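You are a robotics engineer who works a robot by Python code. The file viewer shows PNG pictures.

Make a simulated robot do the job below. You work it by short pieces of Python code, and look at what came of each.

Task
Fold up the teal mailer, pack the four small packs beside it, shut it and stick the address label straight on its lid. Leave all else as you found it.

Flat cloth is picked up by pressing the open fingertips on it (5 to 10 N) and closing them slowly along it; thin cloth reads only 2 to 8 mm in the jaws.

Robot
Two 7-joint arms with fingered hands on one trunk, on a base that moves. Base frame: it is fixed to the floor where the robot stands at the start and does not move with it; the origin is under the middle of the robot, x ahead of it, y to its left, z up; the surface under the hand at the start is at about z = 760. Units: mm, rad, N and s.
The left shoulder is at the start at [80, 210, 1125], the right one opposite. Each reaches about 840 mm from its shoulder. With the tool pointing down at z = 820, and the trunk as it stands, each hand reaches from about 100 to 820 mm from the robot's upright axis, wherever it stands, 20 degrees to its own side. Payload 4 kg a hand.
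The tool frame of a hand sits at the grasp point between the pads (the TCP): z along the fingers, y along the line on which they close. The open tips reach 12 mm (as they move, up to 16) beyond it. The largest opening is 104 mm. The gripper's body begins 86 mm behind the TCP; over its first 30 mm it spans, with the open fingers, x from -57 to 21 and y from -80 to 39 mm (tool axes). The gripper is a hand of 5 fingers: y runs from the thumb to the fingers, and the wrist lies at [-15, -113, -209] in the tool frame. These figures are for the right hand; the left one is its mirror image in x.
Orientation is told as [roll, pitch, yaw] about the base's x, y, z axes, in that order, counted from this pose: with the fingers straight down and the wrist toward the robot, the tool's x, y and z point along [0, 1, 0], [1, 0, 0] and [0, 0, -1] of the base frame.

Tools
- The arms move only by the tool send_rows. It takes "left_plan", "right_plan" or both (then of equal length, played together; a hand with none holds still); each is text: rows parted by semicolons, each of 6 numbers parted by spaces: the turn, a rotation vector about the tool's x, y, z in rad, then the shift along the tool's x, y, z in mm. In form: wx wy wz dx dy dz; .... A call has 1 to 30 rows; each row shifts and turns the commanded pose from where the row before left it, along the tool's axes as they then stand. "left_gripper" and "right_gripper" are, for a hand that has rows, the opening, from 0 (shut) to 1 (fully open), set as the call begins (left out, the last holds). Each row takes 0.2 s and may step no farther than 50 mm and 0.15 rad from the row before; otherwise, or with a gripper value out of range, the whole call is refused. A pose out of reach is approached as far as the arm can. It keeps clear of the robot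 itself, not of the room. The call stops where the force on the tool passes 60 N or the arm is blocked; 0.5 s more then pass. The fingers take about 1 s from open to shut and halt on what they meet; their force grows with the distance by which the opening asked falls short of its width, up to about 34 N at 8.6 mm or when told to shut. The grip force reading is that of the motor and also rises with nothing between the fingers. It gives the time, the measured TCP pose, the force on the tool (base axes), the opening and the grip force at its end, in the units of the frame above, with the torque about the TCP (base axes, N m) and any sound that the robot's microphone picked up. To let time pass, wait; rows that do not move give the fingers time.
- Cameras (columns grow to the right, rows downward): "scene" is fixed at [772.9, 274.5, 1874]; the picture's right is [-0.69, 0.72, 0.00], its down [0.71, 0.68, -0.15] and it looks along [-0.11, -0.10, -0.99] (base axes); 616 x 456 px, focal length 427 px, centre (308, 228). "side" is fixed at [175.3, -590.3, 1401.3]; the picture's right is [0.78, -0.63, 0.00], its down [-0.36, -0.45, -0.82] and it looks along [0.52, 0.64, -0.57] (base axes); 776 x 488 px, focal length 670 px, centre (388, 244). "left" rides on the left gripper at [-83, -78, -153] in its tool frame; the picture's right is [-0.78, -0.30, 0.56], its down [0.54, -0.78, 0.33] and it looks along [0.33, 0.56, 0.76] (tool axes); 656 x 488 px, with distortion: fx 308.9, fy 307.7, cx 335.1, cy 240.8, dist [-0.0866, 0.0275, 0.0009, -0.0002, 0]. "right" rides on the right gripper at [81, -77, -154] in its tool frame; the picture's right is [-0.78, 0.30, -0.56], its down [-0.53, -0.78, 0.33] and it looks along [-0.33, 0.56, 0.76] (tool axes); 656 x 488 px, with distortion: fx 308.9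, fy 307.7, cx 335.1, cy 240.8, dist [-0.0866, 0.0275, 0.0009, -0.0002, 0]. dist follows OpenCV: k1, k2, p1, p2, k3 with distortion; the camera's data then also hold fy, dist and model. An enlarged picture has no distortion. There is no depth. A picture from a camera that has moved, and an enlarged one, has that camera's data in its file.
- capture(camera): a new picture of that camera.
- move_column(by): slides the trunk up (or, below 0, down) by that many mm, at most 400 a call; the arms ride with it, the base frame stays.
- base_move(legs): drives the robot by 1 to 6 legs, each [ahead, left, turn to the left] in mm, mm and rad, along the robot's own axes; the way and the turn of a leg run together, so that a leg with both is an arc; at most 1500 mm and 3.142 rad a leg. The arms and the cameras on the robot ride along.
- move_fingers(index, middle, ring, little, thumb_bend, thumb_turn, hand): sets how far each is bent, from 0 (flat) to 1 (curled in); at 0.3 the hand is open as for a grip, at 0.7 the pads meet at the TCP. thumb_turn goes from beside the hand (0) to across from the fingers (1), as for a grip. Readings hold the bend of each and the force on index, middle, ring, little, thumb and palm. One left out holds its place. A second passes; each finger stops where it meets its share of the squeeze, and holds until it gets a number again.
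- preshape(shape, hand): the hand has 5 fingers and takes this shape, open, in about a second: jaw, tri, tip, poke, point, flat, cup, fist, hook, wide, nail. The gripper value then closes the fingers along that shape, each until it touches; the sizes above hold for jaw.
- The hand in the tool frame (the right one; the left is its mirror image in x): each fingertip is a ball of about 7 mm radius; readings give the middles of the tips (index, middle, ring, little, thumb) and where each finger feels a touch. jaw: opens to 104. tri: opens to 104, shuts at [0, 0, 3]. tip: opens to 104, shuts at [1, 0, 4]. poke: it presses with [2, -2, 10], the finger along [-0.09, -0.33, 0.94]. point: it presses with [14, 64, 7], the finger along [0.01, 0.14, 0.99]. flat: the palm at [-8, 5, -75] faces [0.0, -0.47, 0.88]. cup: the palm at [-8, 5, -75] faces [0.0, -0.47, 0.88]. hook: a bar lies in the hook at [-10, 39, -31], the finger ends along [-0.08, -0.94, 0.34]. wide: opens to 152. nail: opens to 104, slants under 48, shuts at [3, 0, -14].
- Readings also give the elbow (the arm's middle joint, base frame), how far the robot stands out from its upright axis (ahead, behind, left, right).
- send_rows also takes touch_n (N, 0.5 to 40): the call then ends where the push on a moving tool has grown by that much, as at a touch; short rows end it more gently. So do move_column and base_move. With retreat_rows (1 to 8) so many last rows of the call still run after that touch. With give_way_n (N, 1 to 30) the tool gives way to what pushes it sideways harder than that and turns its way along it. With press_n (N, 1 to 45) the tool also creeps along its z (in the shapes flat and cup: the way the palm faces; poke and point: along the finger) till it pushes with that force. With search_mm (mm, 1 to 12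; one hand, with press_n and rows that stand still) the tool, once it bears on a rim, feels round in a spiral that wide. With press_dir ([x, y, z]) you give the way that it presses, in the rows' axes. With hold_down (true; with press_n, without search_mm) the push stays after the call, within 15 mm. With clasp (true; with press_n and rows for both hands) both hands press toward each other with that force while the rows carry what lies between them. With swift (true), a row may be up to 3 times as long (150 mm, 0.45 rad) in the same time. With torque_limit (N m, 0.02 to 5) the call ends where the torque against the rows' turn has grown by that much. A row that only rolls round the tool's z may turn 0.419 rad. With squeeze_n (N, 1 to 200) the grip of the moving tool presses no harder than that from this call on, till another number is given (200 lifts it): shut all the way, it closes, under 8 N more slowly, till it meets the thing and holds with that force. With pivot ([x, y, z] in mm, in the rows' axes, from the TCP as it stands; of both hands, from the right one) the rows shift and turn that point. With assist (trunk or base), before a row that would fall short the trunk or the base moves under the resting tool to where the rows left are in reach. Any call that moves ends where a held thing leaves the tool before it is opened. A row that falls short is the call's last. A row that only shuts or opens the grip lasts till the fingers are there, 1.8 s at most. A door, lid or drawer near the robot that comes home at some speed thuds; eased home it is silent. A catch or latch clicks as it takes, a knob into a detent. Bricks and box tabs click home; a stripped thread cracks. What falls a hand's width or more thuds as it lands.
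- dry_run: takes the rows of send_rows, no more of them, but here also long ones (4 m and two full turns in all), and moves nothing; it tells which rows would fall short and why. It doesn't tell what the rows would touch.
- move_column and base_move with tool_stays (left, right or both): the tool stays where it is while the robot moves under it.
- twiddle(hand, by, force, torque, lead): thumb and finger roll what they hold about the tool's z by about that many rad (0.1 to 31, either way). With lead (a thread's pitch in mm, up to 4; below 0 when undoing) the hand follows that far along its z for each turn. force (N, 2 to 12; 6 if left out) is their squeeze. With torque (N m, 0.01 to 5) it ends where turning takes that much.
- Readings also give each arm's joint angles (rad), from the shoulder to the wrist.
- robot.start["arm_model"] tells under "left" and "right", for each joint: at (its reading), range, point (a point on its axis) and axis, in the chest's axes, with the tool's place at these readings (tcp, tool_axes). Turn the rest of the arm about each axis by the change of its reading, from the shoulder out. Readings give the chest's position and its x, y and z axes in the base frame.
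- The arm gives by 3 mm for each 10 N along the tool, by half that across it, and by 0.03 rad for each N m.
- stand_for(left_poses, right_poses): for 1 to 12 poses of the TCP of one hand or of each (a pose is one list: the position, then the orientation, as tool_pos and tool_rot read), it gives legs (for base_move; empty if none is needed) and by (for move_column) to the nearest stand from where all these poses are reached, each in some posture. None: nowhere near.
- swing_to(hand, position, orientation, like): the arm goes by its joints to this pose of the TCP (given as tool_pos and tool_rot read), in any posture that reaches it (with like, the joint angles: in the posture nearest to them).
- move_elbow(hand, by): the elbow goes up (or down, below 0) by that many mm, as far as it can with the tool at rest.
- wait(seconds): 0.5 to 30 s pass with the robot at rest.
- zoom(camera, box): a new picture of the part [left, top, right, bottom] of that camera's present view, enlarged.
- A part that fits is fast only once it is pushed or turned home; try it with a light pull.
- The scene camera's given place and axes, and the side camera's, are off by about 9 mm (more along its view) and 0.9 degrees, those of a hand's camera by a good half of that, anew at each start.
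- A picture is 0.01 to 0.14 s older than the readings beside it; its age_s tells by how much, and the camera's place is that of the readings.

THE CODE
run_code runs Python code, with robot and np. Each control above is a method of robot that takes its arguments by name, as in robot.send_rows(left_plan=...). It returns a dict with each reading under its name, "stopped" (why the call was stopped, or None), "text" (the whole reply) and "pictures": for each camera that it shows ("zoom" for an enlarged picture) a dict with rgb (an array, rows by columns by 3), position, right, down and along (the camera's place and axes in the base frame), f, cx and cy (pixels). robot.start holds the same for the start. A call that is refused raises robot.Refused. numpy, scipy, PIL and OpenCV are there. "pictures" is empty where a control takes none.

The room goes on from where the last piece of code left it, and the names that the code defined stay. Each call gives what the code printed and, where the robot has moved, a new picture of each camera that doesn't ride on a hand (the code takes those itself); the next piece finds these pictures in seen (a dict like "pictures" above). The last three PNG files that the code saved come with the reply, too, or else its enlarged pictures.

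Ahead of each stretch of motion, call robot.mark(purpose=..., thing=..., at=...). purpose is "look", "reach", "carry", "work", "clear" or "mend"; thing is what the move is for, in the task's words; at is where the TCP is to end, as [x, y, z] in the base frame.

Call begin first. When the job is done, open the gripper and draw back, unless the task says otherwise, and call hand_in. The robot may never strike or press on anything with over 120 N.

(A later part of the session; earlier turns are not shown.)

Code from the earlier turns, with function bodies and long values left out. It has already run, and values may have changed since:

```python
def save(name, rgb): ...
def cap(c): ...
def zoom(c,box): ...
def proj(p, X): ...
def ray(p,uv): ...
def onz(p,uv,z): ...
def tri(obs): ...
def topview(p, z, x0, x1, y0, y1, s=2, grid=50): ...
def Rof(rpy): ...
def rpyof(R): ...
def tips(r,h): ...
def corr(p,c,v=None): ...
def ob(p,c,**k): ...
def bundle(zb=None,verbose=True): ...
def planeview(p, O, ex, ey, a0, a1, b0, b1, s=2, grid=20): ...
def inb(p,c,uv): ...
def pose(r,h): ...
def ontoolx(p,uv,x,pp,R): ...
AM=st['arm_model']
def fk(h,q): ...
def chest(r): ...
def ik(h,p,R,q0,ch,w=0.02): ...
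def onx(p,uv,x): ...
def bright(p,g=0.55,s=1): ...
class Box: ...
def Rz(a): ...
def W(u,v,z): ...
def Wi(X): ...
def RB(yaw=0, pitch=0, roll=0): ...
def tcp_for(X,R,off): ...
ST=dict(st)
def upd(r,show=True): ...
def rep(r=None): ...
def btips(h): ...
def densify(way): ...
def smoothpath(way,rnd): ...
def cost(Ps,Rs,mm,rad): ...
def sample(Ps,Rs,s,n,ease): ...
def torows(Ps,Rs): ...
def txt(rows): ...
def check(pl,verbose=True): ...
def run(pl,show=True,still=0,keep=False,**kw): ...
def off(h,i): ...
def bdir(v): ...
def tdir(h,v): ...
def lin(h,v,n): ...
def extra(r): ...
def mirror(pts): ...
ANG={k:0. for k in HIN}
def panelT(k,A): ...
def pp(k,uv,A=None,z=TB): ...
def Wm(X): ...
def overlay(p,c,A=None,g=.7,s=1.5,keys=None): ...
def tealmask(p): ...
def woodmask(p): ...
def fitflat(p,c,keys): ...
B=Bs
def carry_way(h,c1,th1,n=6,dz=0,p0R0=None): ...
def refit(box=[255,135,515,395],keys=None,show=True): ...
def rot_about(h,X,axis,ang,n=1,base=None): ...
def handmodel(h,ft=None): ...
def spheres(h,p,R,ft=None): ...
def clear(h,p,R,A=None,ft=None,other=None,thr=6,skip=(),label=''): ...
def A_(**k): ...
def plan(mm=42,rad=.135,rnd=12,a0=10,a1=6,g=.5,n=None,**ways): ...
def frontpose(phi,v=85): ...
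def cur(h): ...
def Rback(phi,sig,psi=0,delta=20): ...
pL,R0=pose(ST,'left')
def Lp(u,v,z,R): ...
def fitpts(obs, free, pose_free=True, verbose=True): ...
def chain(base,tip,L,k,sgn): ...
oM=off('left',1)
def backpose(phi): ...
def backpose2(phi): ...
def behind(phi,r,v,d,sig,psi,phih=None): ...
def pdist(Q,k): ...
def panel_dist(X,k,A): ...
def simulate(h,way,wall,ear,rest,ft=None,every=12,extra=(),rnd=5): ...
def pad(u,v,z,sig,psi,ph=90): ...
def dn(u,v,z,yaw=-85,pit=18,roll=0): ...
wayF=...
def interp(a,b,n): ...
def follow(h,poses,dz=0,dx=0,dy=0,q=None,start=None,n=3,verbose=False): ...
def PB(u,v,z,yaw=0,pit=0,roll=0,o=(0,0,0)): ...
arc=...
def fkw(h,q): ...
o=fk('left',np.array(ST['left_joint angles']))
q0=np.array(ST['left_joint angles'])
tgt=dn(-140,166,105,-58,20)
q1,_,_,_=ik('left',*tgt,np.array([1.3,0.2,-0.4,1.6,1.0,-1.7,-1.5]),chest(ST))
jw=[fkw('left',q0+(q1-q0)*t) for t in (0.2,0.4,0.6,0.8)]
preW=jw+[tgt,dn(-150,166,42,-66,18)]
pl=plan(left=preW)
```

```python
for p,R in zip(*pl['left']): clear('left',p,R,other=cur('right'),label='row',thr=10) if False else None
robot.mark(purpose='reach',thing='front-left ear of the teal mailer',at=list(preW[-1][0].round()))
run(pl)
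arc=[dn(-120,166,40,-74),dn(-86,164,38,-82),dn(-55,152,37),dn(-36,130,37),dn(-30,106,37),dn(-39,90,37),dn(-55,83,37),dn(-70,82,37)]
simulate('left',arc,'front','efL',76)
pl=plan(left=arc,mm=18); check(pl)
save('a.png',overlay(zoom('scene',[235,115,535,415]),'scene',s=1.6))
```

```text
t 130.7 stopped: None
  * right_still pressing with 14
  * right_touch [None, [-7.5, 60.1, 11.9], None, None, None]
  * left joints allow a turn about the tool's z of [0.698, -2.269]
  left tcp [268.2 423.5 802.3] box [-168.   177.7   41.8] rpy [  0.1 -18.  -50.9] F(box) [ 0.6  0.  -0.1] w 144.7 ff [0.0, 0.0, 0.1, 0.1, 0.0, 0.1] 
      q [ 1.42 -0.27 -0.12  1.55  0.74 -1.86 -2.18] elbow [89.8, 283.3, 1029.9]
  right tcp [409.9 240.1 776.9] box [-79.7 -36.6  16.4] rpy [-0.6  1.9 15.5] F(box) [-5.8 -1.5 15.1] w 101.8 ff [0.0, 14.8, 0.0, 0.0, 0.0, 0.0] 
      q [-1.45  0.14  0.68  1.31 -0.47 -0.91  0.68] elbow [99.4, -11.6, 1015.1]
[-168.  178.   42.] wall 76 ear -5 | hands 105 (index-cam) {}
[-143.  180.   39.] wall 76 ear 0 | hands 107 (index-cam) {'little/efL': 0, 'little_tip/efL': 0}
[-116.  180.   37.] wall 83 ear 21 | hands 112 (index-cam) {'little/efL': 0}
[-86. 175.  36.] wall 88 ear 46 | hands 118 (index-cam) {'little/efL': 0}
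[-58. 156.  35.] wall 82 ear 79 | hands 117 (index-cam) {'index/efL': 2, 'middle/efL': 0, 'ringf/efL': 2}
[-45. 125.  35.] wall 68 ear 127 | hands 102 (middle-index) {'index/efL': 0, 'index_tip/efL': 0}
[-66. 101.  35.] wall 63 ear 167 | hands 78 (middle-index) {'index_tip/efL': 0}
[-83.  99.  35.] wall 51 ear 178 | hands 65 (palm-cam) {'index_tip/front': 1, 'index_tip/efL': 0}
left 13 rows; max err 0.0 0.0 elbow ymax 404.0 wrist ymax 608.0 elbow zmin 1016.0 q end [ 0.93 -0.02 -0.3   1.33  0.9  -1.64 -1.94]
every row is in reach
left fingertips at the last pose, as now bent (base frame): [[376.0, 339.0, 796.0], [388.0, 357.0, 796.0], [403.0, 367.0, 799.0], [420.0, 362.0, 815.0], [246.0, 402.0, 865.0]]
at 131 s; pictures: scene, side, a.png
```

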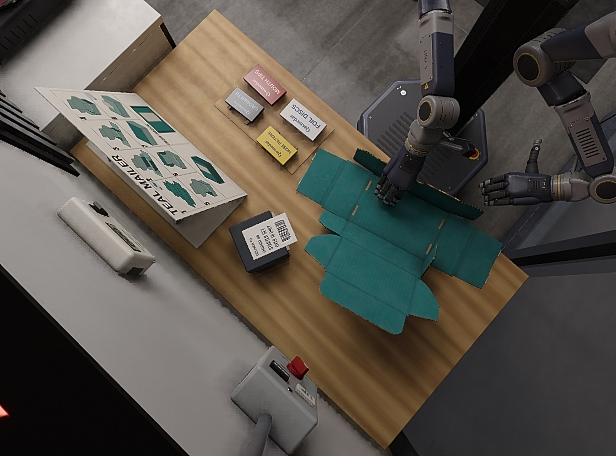

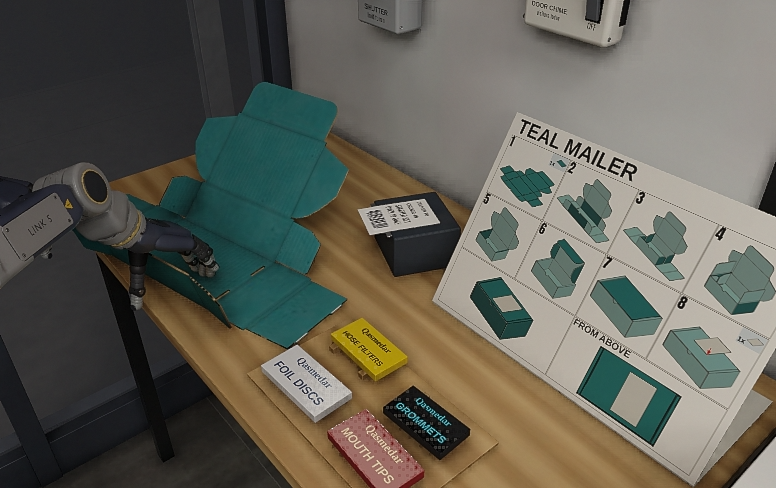

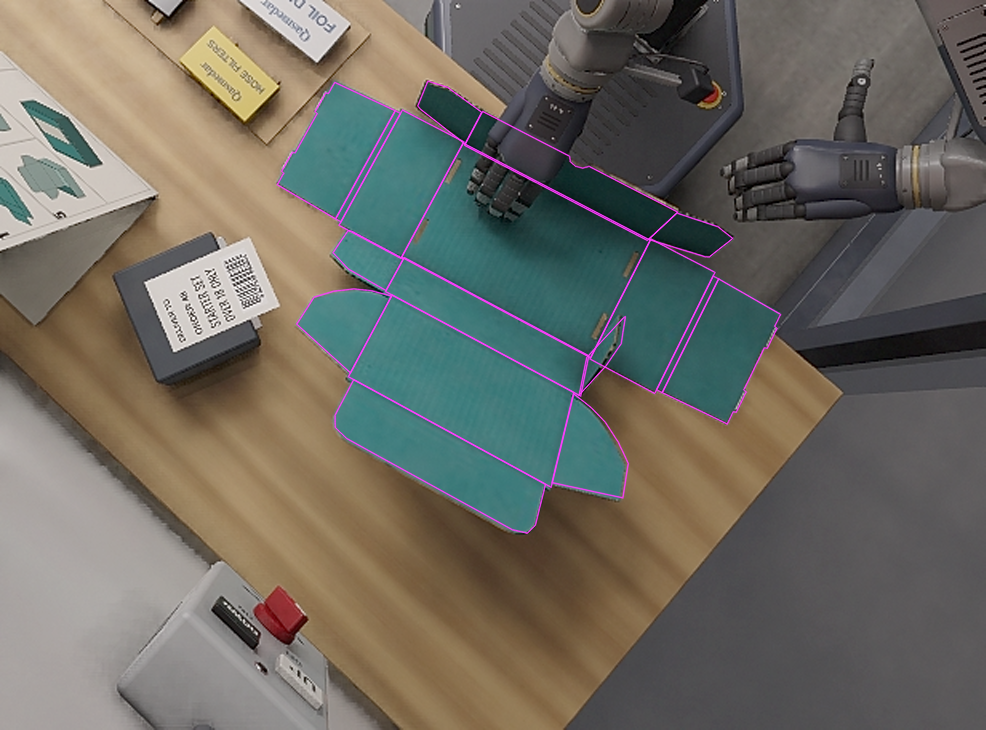

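```python
arc=arc[:6]+[dn(-54,84,37)]
pl=plan(left=arc,mm=18)
robot.mark(purpose='work',thing='fold the front-left ear of the teal mailer',at=list(arc[-1][0].round()))
run(pl)
save('a.png',overlay(zoom('scene',[300,140,500,320]),'scene',A=A_(front=63,efL=165),s=1.5))
save('b.png',cap('right')['rgb'])
```

```text
t 134.3 stopped: None
  * left_touch [[-9.6, 32.1, 14.5], None, None, None, None]
  * right_still pressing with 14
  * right_touch [[6.0, 53.5, 10.0], [-7.8, 64.2, 9.5], None, None, None]
  * left joints allow a turn about the tool's z of [2.443, -2.269]
  left tcp [385.6 376.2 794.5] box [-67.2 101.1  34. ] rpy [ -0.3 -18.  -69.3] F(box) [1.  1.1 0.4] w 144.6 ff [1.0, 0.0, 0.1, 0.0, 0.1, 0.0] 
      q [ 1.03  0.02 -0.43  1.3   0.93 -1.62 -1.92] elbow [96.6, 372.9, 1018.0]
  right tcp [412.8 242.4 774.2] box [-76.3 -35.1  13.8] rpy [-0.3  1.7 15.8] F(box) [ 1.5  0.1 12. ] w 99.2 ff [1.5, 11.3, 0.0, 0.0, 0.3, 0.1] 
      q [-1.45  0.14  0.68  1.3  -0.47 -0.9   0.67] elbow [99.4, -11.6, 1015.1]
at 134 s; pictures: scene, side, a.png, b.png
```

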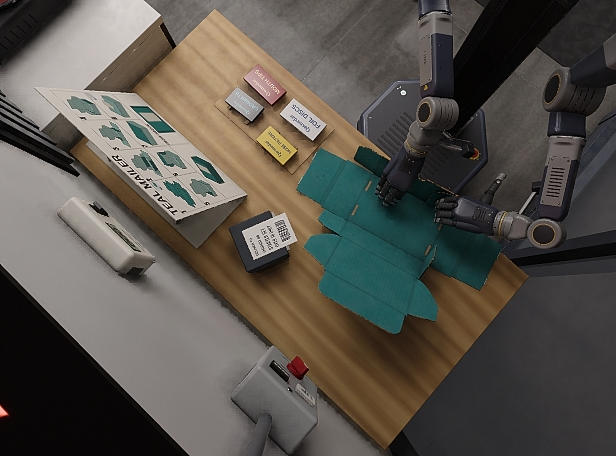

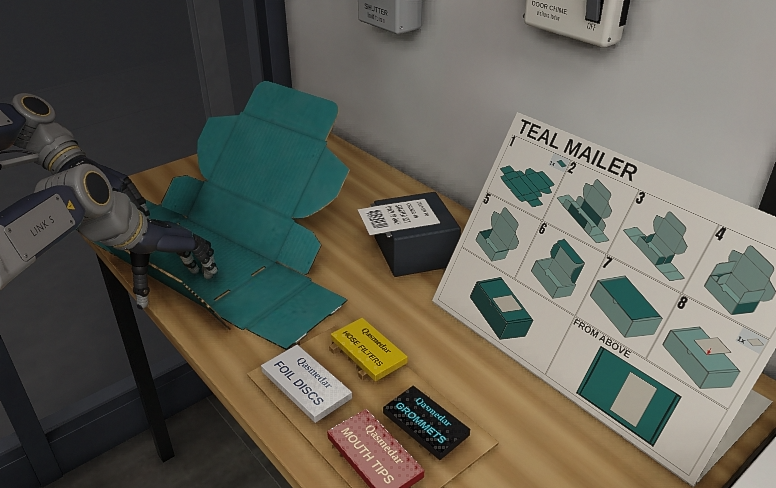

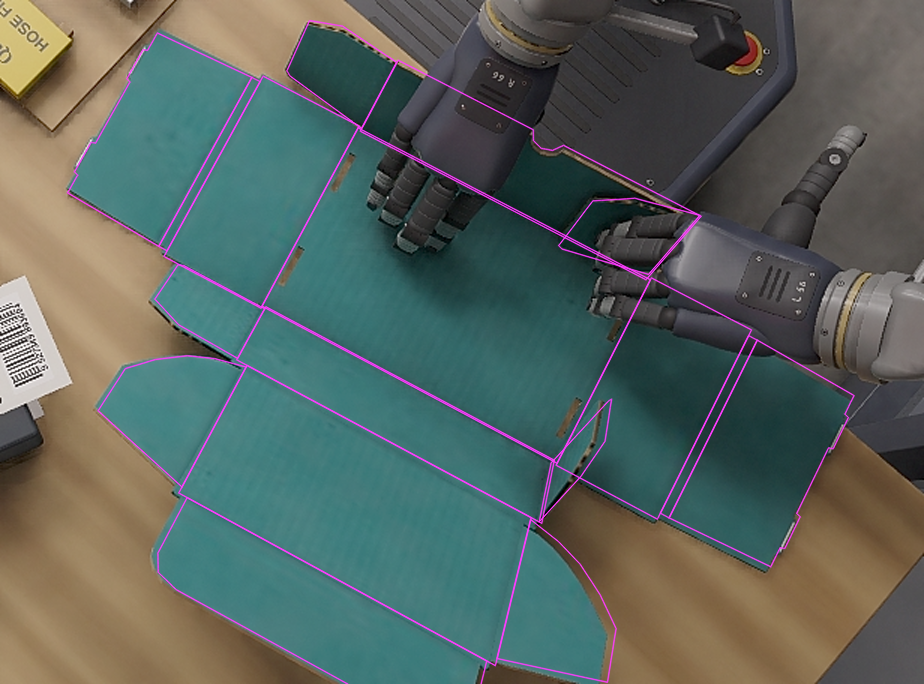

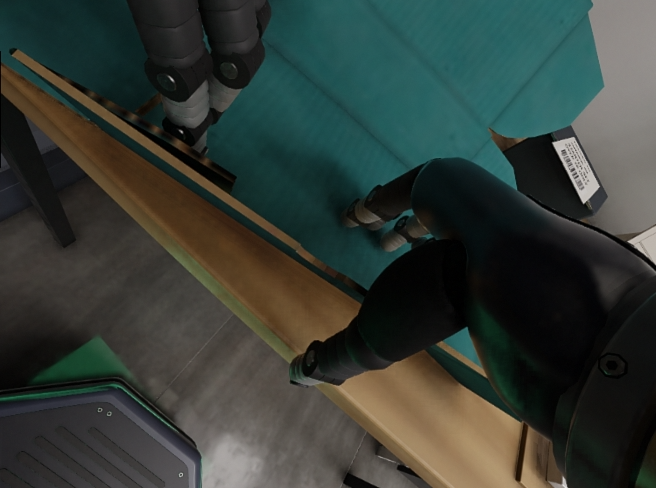

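```python
w=[dn(-38,92,40),dn(-27,112,52),dn(-30,135,90,-80,20),dn(-50,170,135,-68,24)]
pl=plan(left=w,mm=30); check(pl)
robot.mark(purpose='clear',thing='front-left ear of the teal mailer',at=list(w[-1][0].round()))
run(pl)
z1=zoom('scene',[300,140,540,320]); save('a.png',overlay(z1,'scene',A=A_(front=70,efL=85),s=1.8))
```

```text
left 8 rows; max err 0.0 0.0 elbow ymax 402.0 wrist ymax 613.0 elbow zmin 1015.0 q end [ 1.2  -0.   -0.21  1.58  1.04 -1.87 -1.73]
every row is in reach
left fingertips at the last pose, as now bent (base frame): [[377.0, 427.0, 896.0], [383.0, 448.0, 895.0], [396.0, 460.0, 898.0], [411.0, 463.0, 914.0], [231.0, 454.0, 954.0]]
t 136.6 stopped: None
  * right_still pressing with 14
  * right_touch [None, [-8.4, 61.9, 10.7], None, None, None]
  * left joints allow a turn about the tool's z of [2.618, -3.142]
  left tcp [363.6 454.2 890.9] box [-67.8 182.2 130.4] rpy [ -0.2 -24.3 -52.9] F(box) [-0.7  0.7 -0.2] w 144.4 ff [0.1, 0.0, 0.1, 0.0, 0.0, 0.1] 
      q [ 1.22 -0.01 -0.22  1.58  1.04 -1.88 -1.74] elbow [99.6, 361.3, 1016.6]
  right tcp [413.8 242.4 775.6] box [-75.3 -35.4  15.1] rpy [-0.4  1.5 15.7] F(box) [ 5.8  0.1 13.3] w 98.4 ff [0.1, 13.0, 0.1, 0.1, 0.2, 0.0] 
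      q [-1.44  0.14  0.68  1.3  -0.47 -0.89  0.67] elbow [99.4, -12.2, 1017.4]
at 137 s; pictures: scene, side, a.png
```

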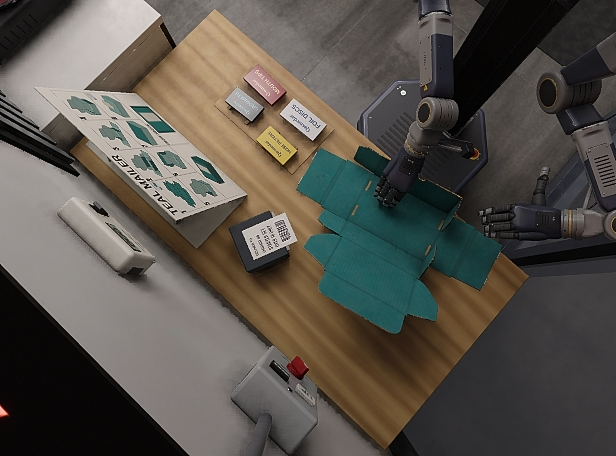

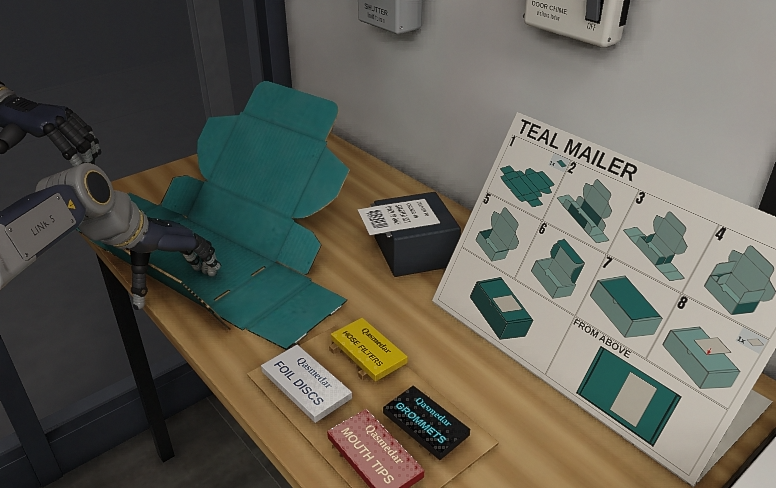

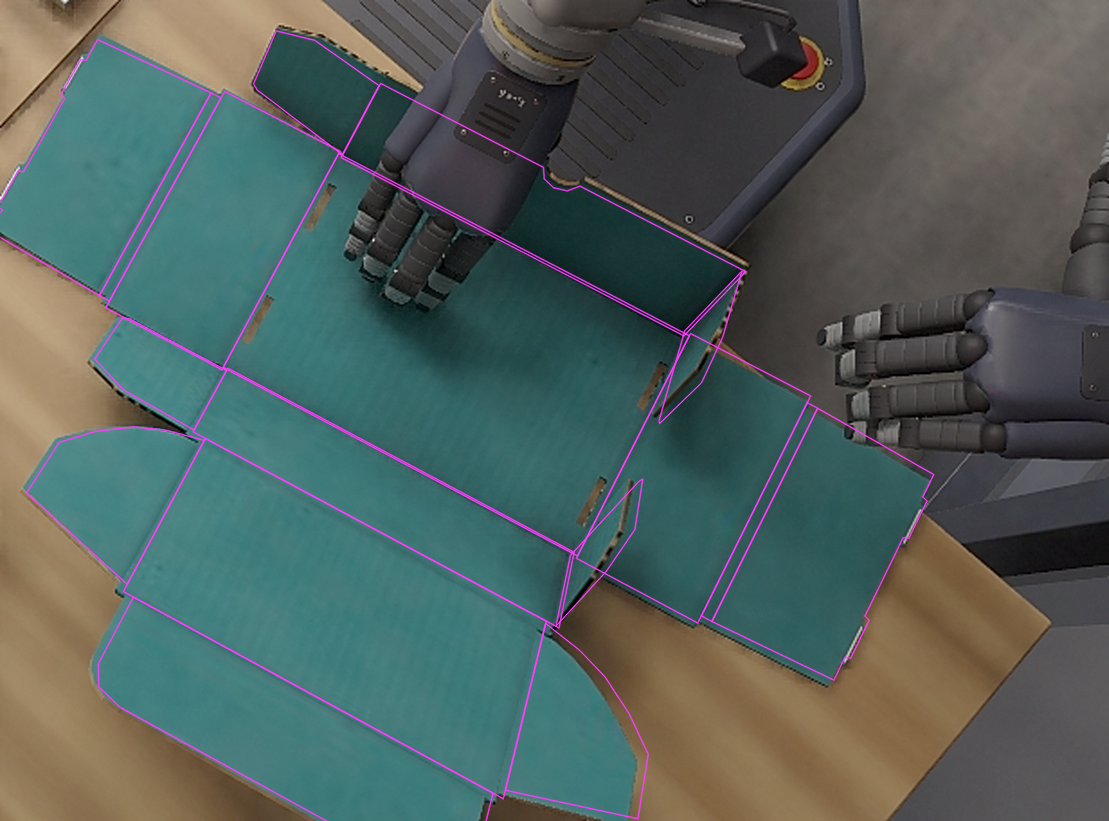

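```python
ANG.update(front=67,efL=87,ebL=88)
z2=zoom('scene',[440,205,540,295])
save('a.png',topview(corr(z2,'scene'),762.5,300,440,420,620,s=5,grid=20))
pL=cap('left'); save('b.png',bright(pL['rgb']) if True else pL['rgb'])
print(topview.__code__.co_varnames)
```

```text
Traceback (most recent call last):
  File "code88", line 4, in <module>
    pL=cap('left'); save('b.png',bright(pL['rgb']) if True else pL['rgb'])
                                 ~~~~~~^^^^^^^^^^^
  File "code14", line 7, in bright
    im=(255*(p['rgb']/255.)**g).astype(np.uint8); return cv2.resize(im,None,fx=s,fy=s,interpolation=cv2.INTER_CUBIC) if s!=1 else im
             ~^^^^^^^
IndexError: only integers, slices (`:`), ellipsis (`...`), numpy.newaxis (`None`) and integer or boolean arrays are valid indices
at 137 s; pictures: a.png
```

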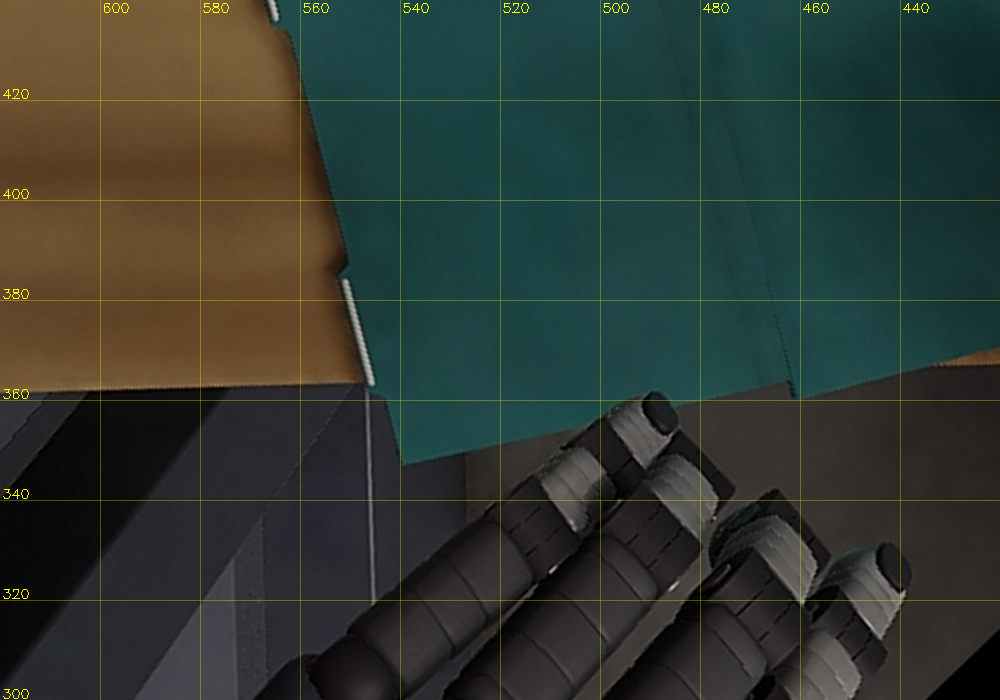

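```python
c1=corr(z1,'scene'); sc=1.8
def ptsz(z,cam,pts,sc): 
    c=corr(z,cam); return [onz(c,(x/sc,y/sc),763.1)[:2].round(1) for x,y in pts]
m=ptsz(z1,'scene',[(929,480),(831,685),(100,38),(226,371)],1.8); print(m)
mod=np.array([(-65.4,268),(65.4,268),(-65.4,-268),(71.5,-112.5)])
from scipy.optimize import least_squares
def f(x): 
    c,s=np.cos(x[2]),np.sin(x[2]); return (mod@np.array([[c,s],[-s,c]])+x[:2]-np.array(m)).ravel()
s=least_squares(f,[477,296,0.26]); print(s.x,np.degrees(s.x[2]),s.fun.round(1))
B.c=np.array([s.x[0],s.x[1],760.45]); B.th=s.x[2]
oT=np.array([-1,-25,-15.])
ftN=[[-6,25,-14],[11,25,-14],[28,25,-18],[43,30,-35],[-1,-25,-15]]
Rs=RB(-37,35)
def TT(X,R=Rs): return (tcp_for(np.array(X,float),R,oT),R)
w=[TT((325,510,850),RB(-52,30)),TT((322,540,790)),TT((328,540,745))]
pl=plan(left=w); check(pl)
for p,R in w+[TT((353,529,745)),TT((353,529,752))]: clear('left',p,R,ft=ftN,label='s',thr=25)
save('b.png',bright(cap('left')))
```

```text
[array([347.5, 538.4]), array([472.6, 573.5]), array([483.1,  21.7]), array([576.2, 210. ])]
[478.35 297.94   0.26] 14.873067569665928 [-1.1  1.8  0.2  0.2  0.8  0.4  0.1 -2.4]
left 9 rows; max err 0.0 0.0 elbow ymax 376.0 wrist ymax 628.0 elbow zmin 1015.0 q end [ 1.23  0.05  0.13  0.88  1.21 -1.52 -2.22]
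every row is in reach
left fingertips at the last pose, as now bent (base frame): [[381.0, 515.0, 759.0], [376.0, 535.0, 755.0], [379.0, 553.0, 757.0], [388.0, 565.0, 775.0], [232.0, 466.0, 794.0]]
s hands 142 (index-cam) {}
s hands 196 (index-cam) {}
s hands 215 (index-cam) {'index/iL': 8, 'index_tip/iL': 2, 'middle/iL': 8, 'middle_tip/iL': 2, 'ringf/iL': 11, 'ringf_tip/iL': 6, 'thumb/iL': 22, 'thumb_tip/iL': 15, 'index/table': 11, 'index_tip/table': 5, 'middle/table': 11, 'middle_tip/table': 5, 'ringf/table': 14, 'ringf_tip/table': 8}
s hands 205 (cam-cam) {'index/iL': 8, 'index_tip/iL': 2, 'middle/iL': 8, 'middle_tip/iL': 2, 'ringf/iL': 11, 'ringf_tip/iL': 6, 'little_tip/iL': 23, 'thumb/iL': 9, 'thumb_tip/iL': 7, 'index/table': 11, 'index_tip/table': 5, 'middle/table': 11, 'middle_tip/table': 5, 'ringf/table': 14, 'ringf_tip/table': 8, 'thumb/table': 10, 'thumb_tip/table': 3}
s hands 202 (cam-cam) {'index/iL': 15, 'index_tip/iL': 9, 'middle/iL': 15, 'middle_tip/iL': 9, 'ringf/iL': 18, 'ringf_tip/iL': 13, 'thumb/iL': 2, 'thumb_tip/iL': 0, 'index/table': 18, 'index_tip/table': 12, 'middle/table': 18, 'middle_tip/table': 12, 'ringf/table': 21, 'ringf_tip/table': 15, 'thumb/table': 10, 'thumb_tip/table': 3}
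at 137 s; pictures: scene, side, b.png
```

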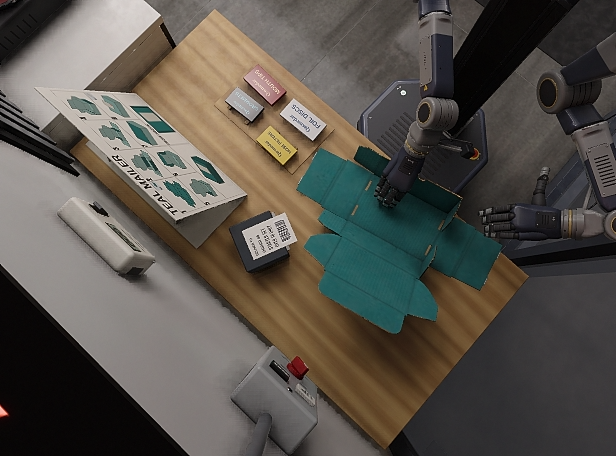

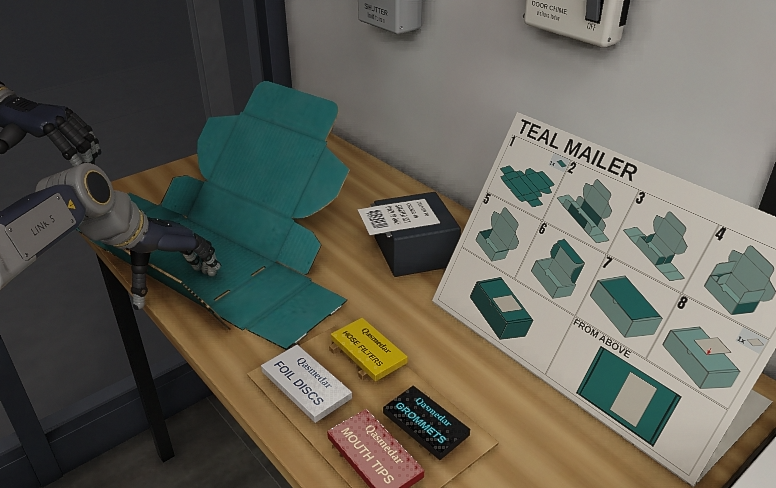

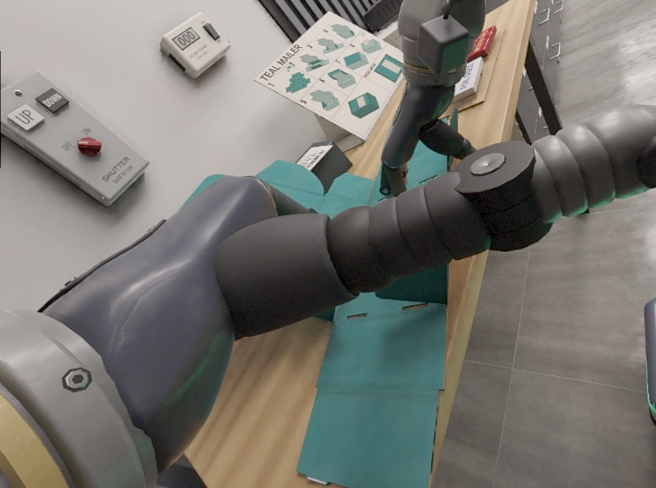

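```python
Rs=RB(-37,38)
def TT(X,R=None): 
    R=Rs if R is None else R
    return (tcp_for(np.array(X,float),R,oT),R)
w=[TT((322,505,870),RB(-56,29)),TT((318,540,820),RB(-42,36)),TT((324,541,775))]
pl=plan(left=w,mm=25); check(pl)
robot.mark(purpose='reach',thing='left side flap of the teal mailer',at=list(w[-1][0].round()))
run(pl,left_gripper=0.38)
print(ST['left_shape'],ST['left_fingertips'])
save('a.png',bright(cap('left')))
```

```text
left 9 rows; max err 0.0 0.0 elbow ymax 366.0 wrist ymax 638.0 elbow zmin 1015.0 q end [ 1.24  0.02  0.15  0.99  1.24 -1.6  -2.16]
every row is in reach
left fingertips at the last pose, as now bent (base frame): [[376.0, 516.0, 791.0], [371.0, 537.0, 787.0], [375.0, 554.0, 789.0], [383.0, 566.0, 807.0], [226.0, 468.0, 821.0]]
t 138.9 stopped: None
  * right_still pressing with 14
  * right_touch [None, [-8.8, 57.7, 11.3], None, None, [4.2, -29.9, -52.7]]
  * left joints allow a turn about the tool's z of [1.396, -4.363]
  left tcp [352.1 533.6 778.9] box [-61.5 260.2  18.4] rpy [  0.4 -37.9 -22.5] F(box) [-0.2 -0.5 -0.1] w 39.1 ff [0.1, 0.0, 0.0, 0.0, 0.0, 0.0] 
      q [ 1.39  0.02  0.    1.    1.24 -1.6  -2.16] elbow [108.2, 367.7, 1015.3]
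  right tcp [414.  242.6 775.8] box [-76.4 -37.   15.3] rpy [-0.4  1.5 15.7] F(box) [ 6.7 -1.6 14.4] w 101.4 ff [0.0, 13.7, 0.0, 0.0, 0.3, 0.0] 
      q [-1.44  0.14  0.68  1.3  -0.47 -0.89  0.67] elbow [99.4, -12.2, 1017.4]
nail [[-1.6, 26.9, -14.2], [9.0, -3.5, -46.9], [25.8, -7.1, -55.8], [37.0, -8.2, -61.3], [-1.7, -26.5, -14.8]]
at 139 s; pictures: scene, side, a.png
```

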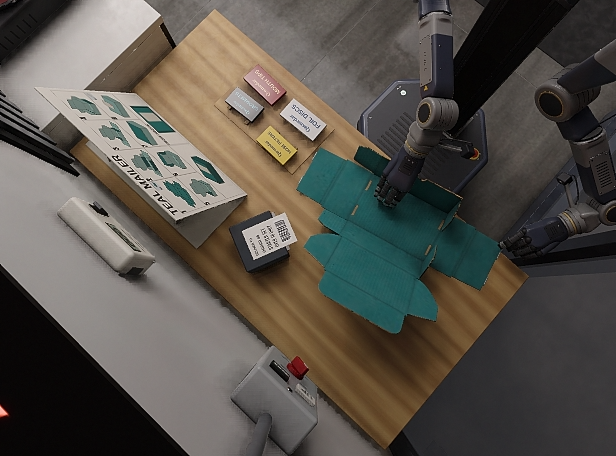

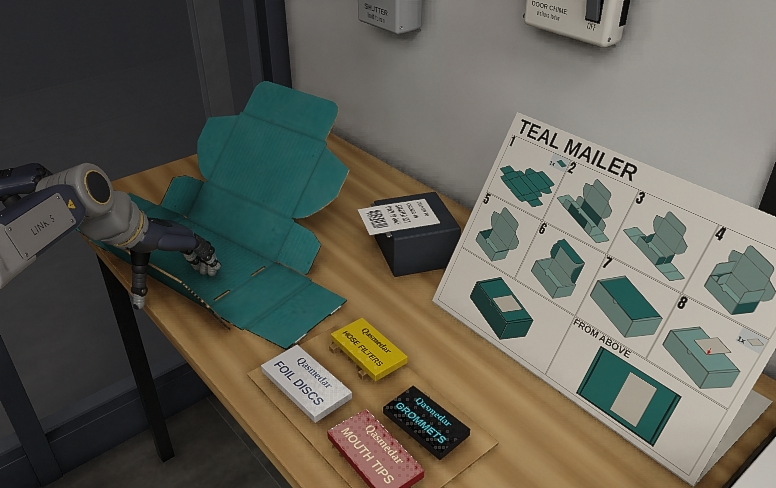

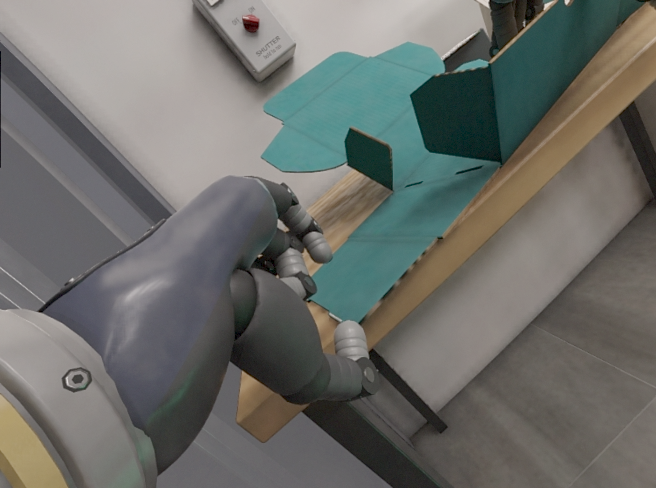

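```python
oT=np.array(ST['left_fingertips'][4])
def flapT(phi,u=-43,r=135,yaw=-37,pit=38,sg=1,o=None):
    a=np.radians(phi); R=RB(yaw,pit)
    X=W(u,sg*(112.5+r*np.cos(a)+8.5*np.sin(a)),1.35+r*np.sin(a)-8.5*np.cos(a))
    return (tcp_for(X,R,oT if o is None else o),R)
w1=[TT((328,541,752)),TT((340,537,748.5)),TT((354.5,532,748.5))]
w2=[TT((355,532,762)),flapT(8,-57,146),flapT(14,-49,141),flapT(22,-44,137)]
w3=[flapT(p,-43,135,-37-18*t,38-13*t) for p,t in ((35,.15),(50,.35),(65,.55),(80,.75),(92,.9),(102,1))]
for (p,R),a in zip(w1+w2+w3,[0,0,0,2,8,14,22,33,47,61,75,86,90]):
    clear('left',p,R,A=A_(oL=a,sL=max(0,(a-84))*1.5),label=str(a),thr=8,other=cur('right'))
pl=plan(left=w1+w2+w3,mm=20,rnd=4); check(pl)
```

```text
0 hands 211 (index-cam) {}
0 hands 211 (index-cam) {'thumb_tip/iL': 5}
0 hands 210 (index-cam) {'thumb/iL': 5, 'thumb_tip/iL': 4, 'thumb_tip/table': 1}
2 hands 204 (index-cam) {'thumb/iL': -3, 'thumb_tip/iL': -5, 'thumb_tip/table': 1}
8 hands 201 (cam-cam) {'thumb/iL': 1, 'thumb_tip/iL': -1, 'thumb_tip/table': 7}
14 hands 188 (cam-cam) {'thumb/iL': 2, 'thumb_tip/iL': -1}
22 hands 175 (cam-cam) {'thumb/iL': 2, 'thumb_tip/iL': -1}
33 hands 160 (cam-cam) {'thumb/iL': -2, 'thumb_tip/iL': -6}
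47 hands 144 (cam-cam) {'thumb/iL': -3, 'thumb_tip/iL': -8}
61 hands 126 (cam-cam) {'ringf/iL': 8, 'thumb/iL': -5, 'thumb_tip/iL': -9}
75 hands 105 (cam-cam) {'ringf/iL': 6, 'thumb/iL': -7, 'thumb_tip/iL': -6}
86 hands 86 (cam-cam) {'middle/iL': 6, 'middle_tip/iL': 7, 'ringf/iL': 4, 'thumb/iL': -5, 'thumb_tip/iL': -7}
90 hands 69 (cam-cam) {'middle_tip/iL': 8, 'ringf/iL': 4, 'thumb/iL': -6, 'thumb_tip/iL': 1}
left 17 rows; max err 0.0 0.0 elbow ymax 381.0 wrist ymax 629.0 elbow zmin 1015.0 q end [ 0.82 -0.2  -0.24  1.73  1.03 -1.3  -1.46]
every row is in reach
left fingertips at the last pose, as now bent (base frame): [[450.0, 344.0, 918.0], [424.0, 379.0, 935.0], [430.0, 395.0, 941.0], [435.0, 407.0, 946.0], [413.0, 376.0, 896.0]]
at 139 s; pictures: scene, side
```

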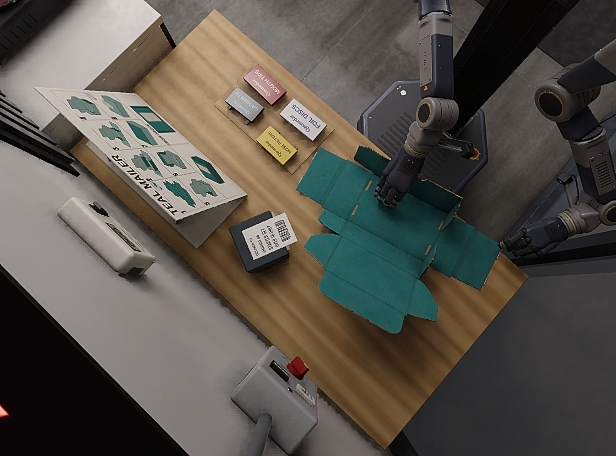

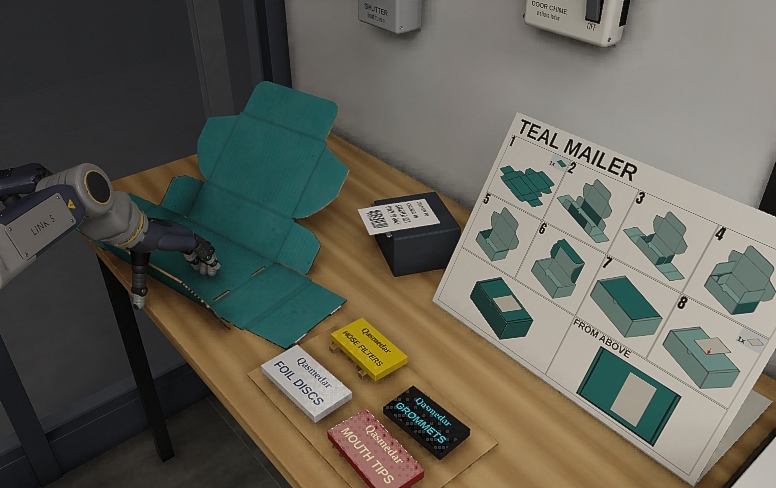

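```python
pl=plan(left=w1,mm=14,rnd=4,a0=8,a1=3)
robot.mark(purpose='reach',thing='left side flap of the teal mailer',at=list(w1[-1][0].round()))
run(pl)
print(tips(ST,'left').round(1) if True else None)
save('a.png',bright(zoom('left',[240,220,460,420])))
```

```text
t 140.6 stopped: None
  * left_touch [None, None, None, None, [1.8, -22.2, -7.0]]
  * right_still pressing with 14
  * right_touch [None, [-8.3, 58.6, 11.2], None, None, None]
  * left joints allow a turn about the tool's z of [1.222, -1.92]
  left tcp [382.3 520.6 752.4] box [-35.7 239.9  -8.1] rpy [  0.1 -38.3 -22.3] F(box) [-2.5  0.8  0.2] w 40.1 ff [0.0, 0.1, 0.0, 0.0, 2.0, 0.0] 
      q [ 1.3   0.06 -0.05  0.86  1.32 -1.47 -2.22] elbow [107.7, 379.1, 1014.4]
  right tcp [413.3 243.  776.4] box [-77.  -36.4  15.9] rpy [-0.5  1.5 15.7] F(box) [ 2.  -1.7 14.9] w 102.3 ff [0.0, 14.4, 0.0, 0.0, 0.0, 0.0] 
      q [-1.45  0.14  0.68  1.3  -0.47 -0.9   0.67] elbow [99.4, -12.2, 1017.4]
[[393.1 514.4 780.2]
 [356.3 541.  787. ]
 [354.9 559.7 791.8]
 [355.2 571.7 795.4]
 [353.6 531.9 745.5]]
at 141 s; pictures: scene, side, a.png
```

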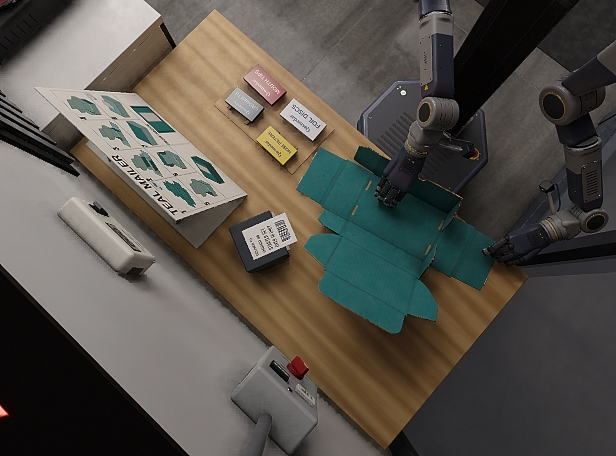

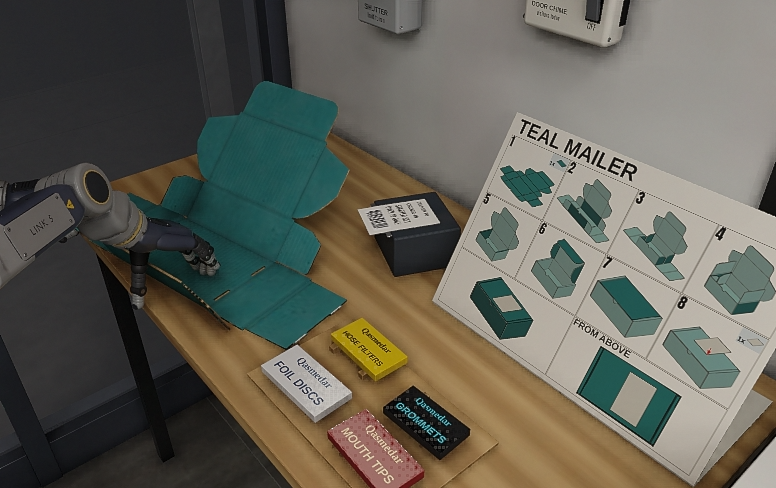

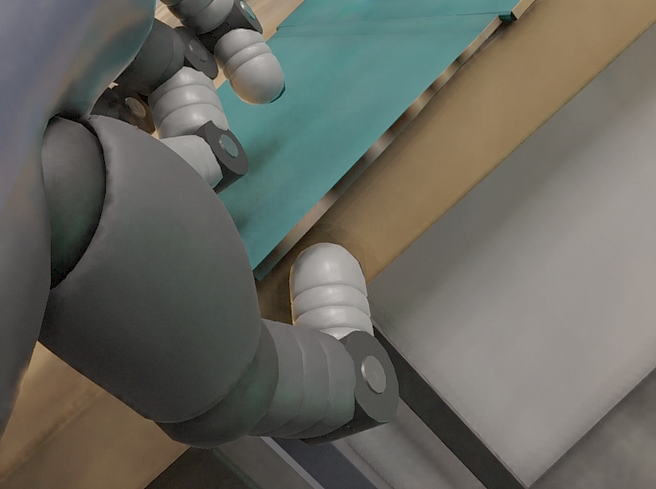

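```python
w2=[TT((354,532,762)),flapT(8,-58,146),flapT(14,-49,141),flapT(22,-44,137)]
pl=plan(left=w2,mm=10,rnd=3,a0=5,a1=5)
robot.mark(purpose='work',thing='raise the left side flap of the teal mailer',at=list(w3[-1][0].round()))
run(pl)
save('a.png',bright(cap('left')))
```

```text
t 142.7 stopped: None
  * left_touch [None, None, None, None, [-3.9, -21.6, -18.2]]
  * right_still pressing with 14
  * right_touch [None, [-7.8, 59.4, 11.3], None, None, None]
  * left joints allow a turn about the tool's z of [1.745, -1.92]
  left tcp [401.7 512.2 810.7] box [-19.1 226.8  50.2] rpy [  0.2 -37.8 -22.5] F(box) [-0.4  0.8 -0.4] w 40.5 ff [0.0, 0.0, 0.1, 0.0, 1.1, 0.0] 
      q [ 1.25 -0.05 -0.08  1.18  1.33 -1.45 -2.  ] elbow [96.9, 351.0, 1015.0]
  right tcp [412.7 243.7 775. ] box [-77.4 -35.6  14.5] rpy [-0.5  1.8 15.8] F(box) [-0.  -0.5 13.6] w 101.6 ff [0.0, 13.5, 0.0, 0.0, 0.0, 0.0] 
      q [-1.44  0.14  0.68  1.3  -0.47 -0.9   0.67] elbow [99.4, -12.2, 1017.4]
at 143 s; pictures: scene, side, a.png
```

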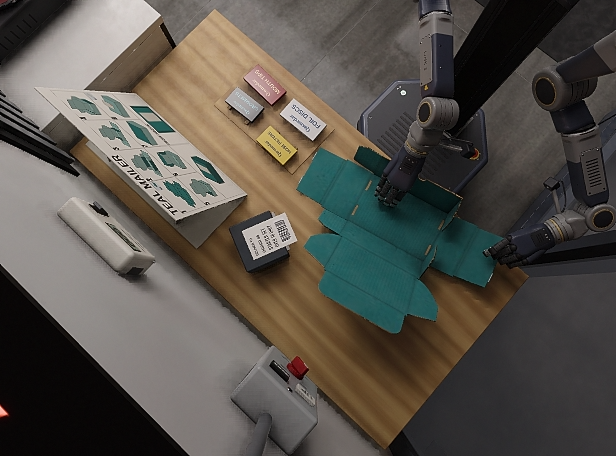

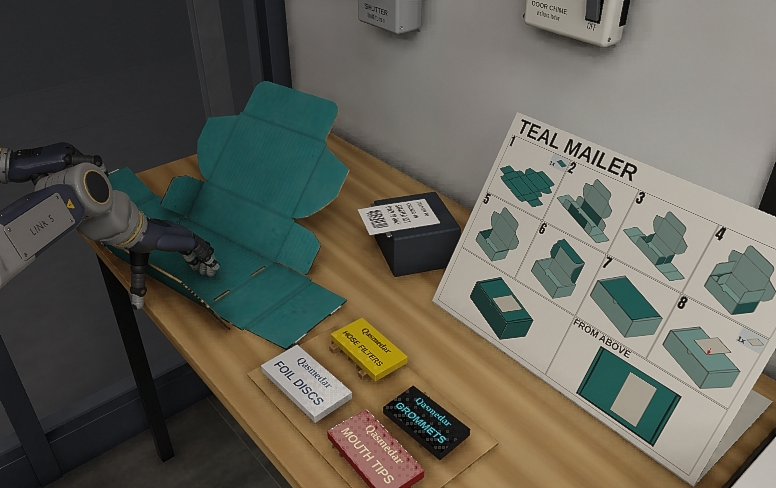

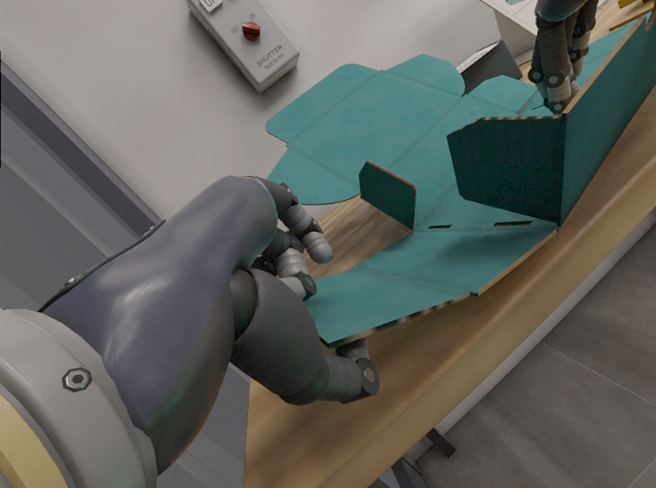

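```python
pl=plan(left=w3,mm=22,rnd=6)
run(pl)
save('a.png',bright(cap('left')))
save('b.png',overlay(zoom('scene',[340,150,540,320]),'scene',A=A_(oL=90,sL=12,iL=12),s=1.5))
save('c.png',bright(cap('right')))
```

```text
t 146.1 stopped: None
  * left_touch [None, None, None, None, [-10.4, -23.2, -9.0]]
  * right_still pressing with 14
  * right_touch [None, [-7.8, 60.4, 10.4], None, None, None]
  * left joints allow a turn about the tool's z of [4.538, -1.745]
  left tcp [439.1 358.2 893. ] box [-22.5  68.3 132.5] rpy [ -0.2 -25.  -39.6] F(box) [-0.3  1.3  0.1] w 40.6 ff [0.0, 0.0, 0.1, 0.0, 0.9, 0.0] 
      q [ 1.06 -0.23 -0.44  1.74  0.98 -1.34 -1.49] elbow [61.5, 311.8, 1028.7]
  right tcp [412.1 241.8 775.9] box [-78.4 -37.2  15.4] rpy [-0.5  1.8 15.8] F(box) [-0.7  0.7 14. ] w 102.1 ff [0.0, 14.0, 0.0, 0.1, 0.0, 0.1] 
      q [-1.44  0.14  0.68  1.3  -0.47 -0.9   0.67] elbow [100.6, -10.0, 1016.2]
at 146 s; pictures: scene, side, a.png, b.png, c.png
```

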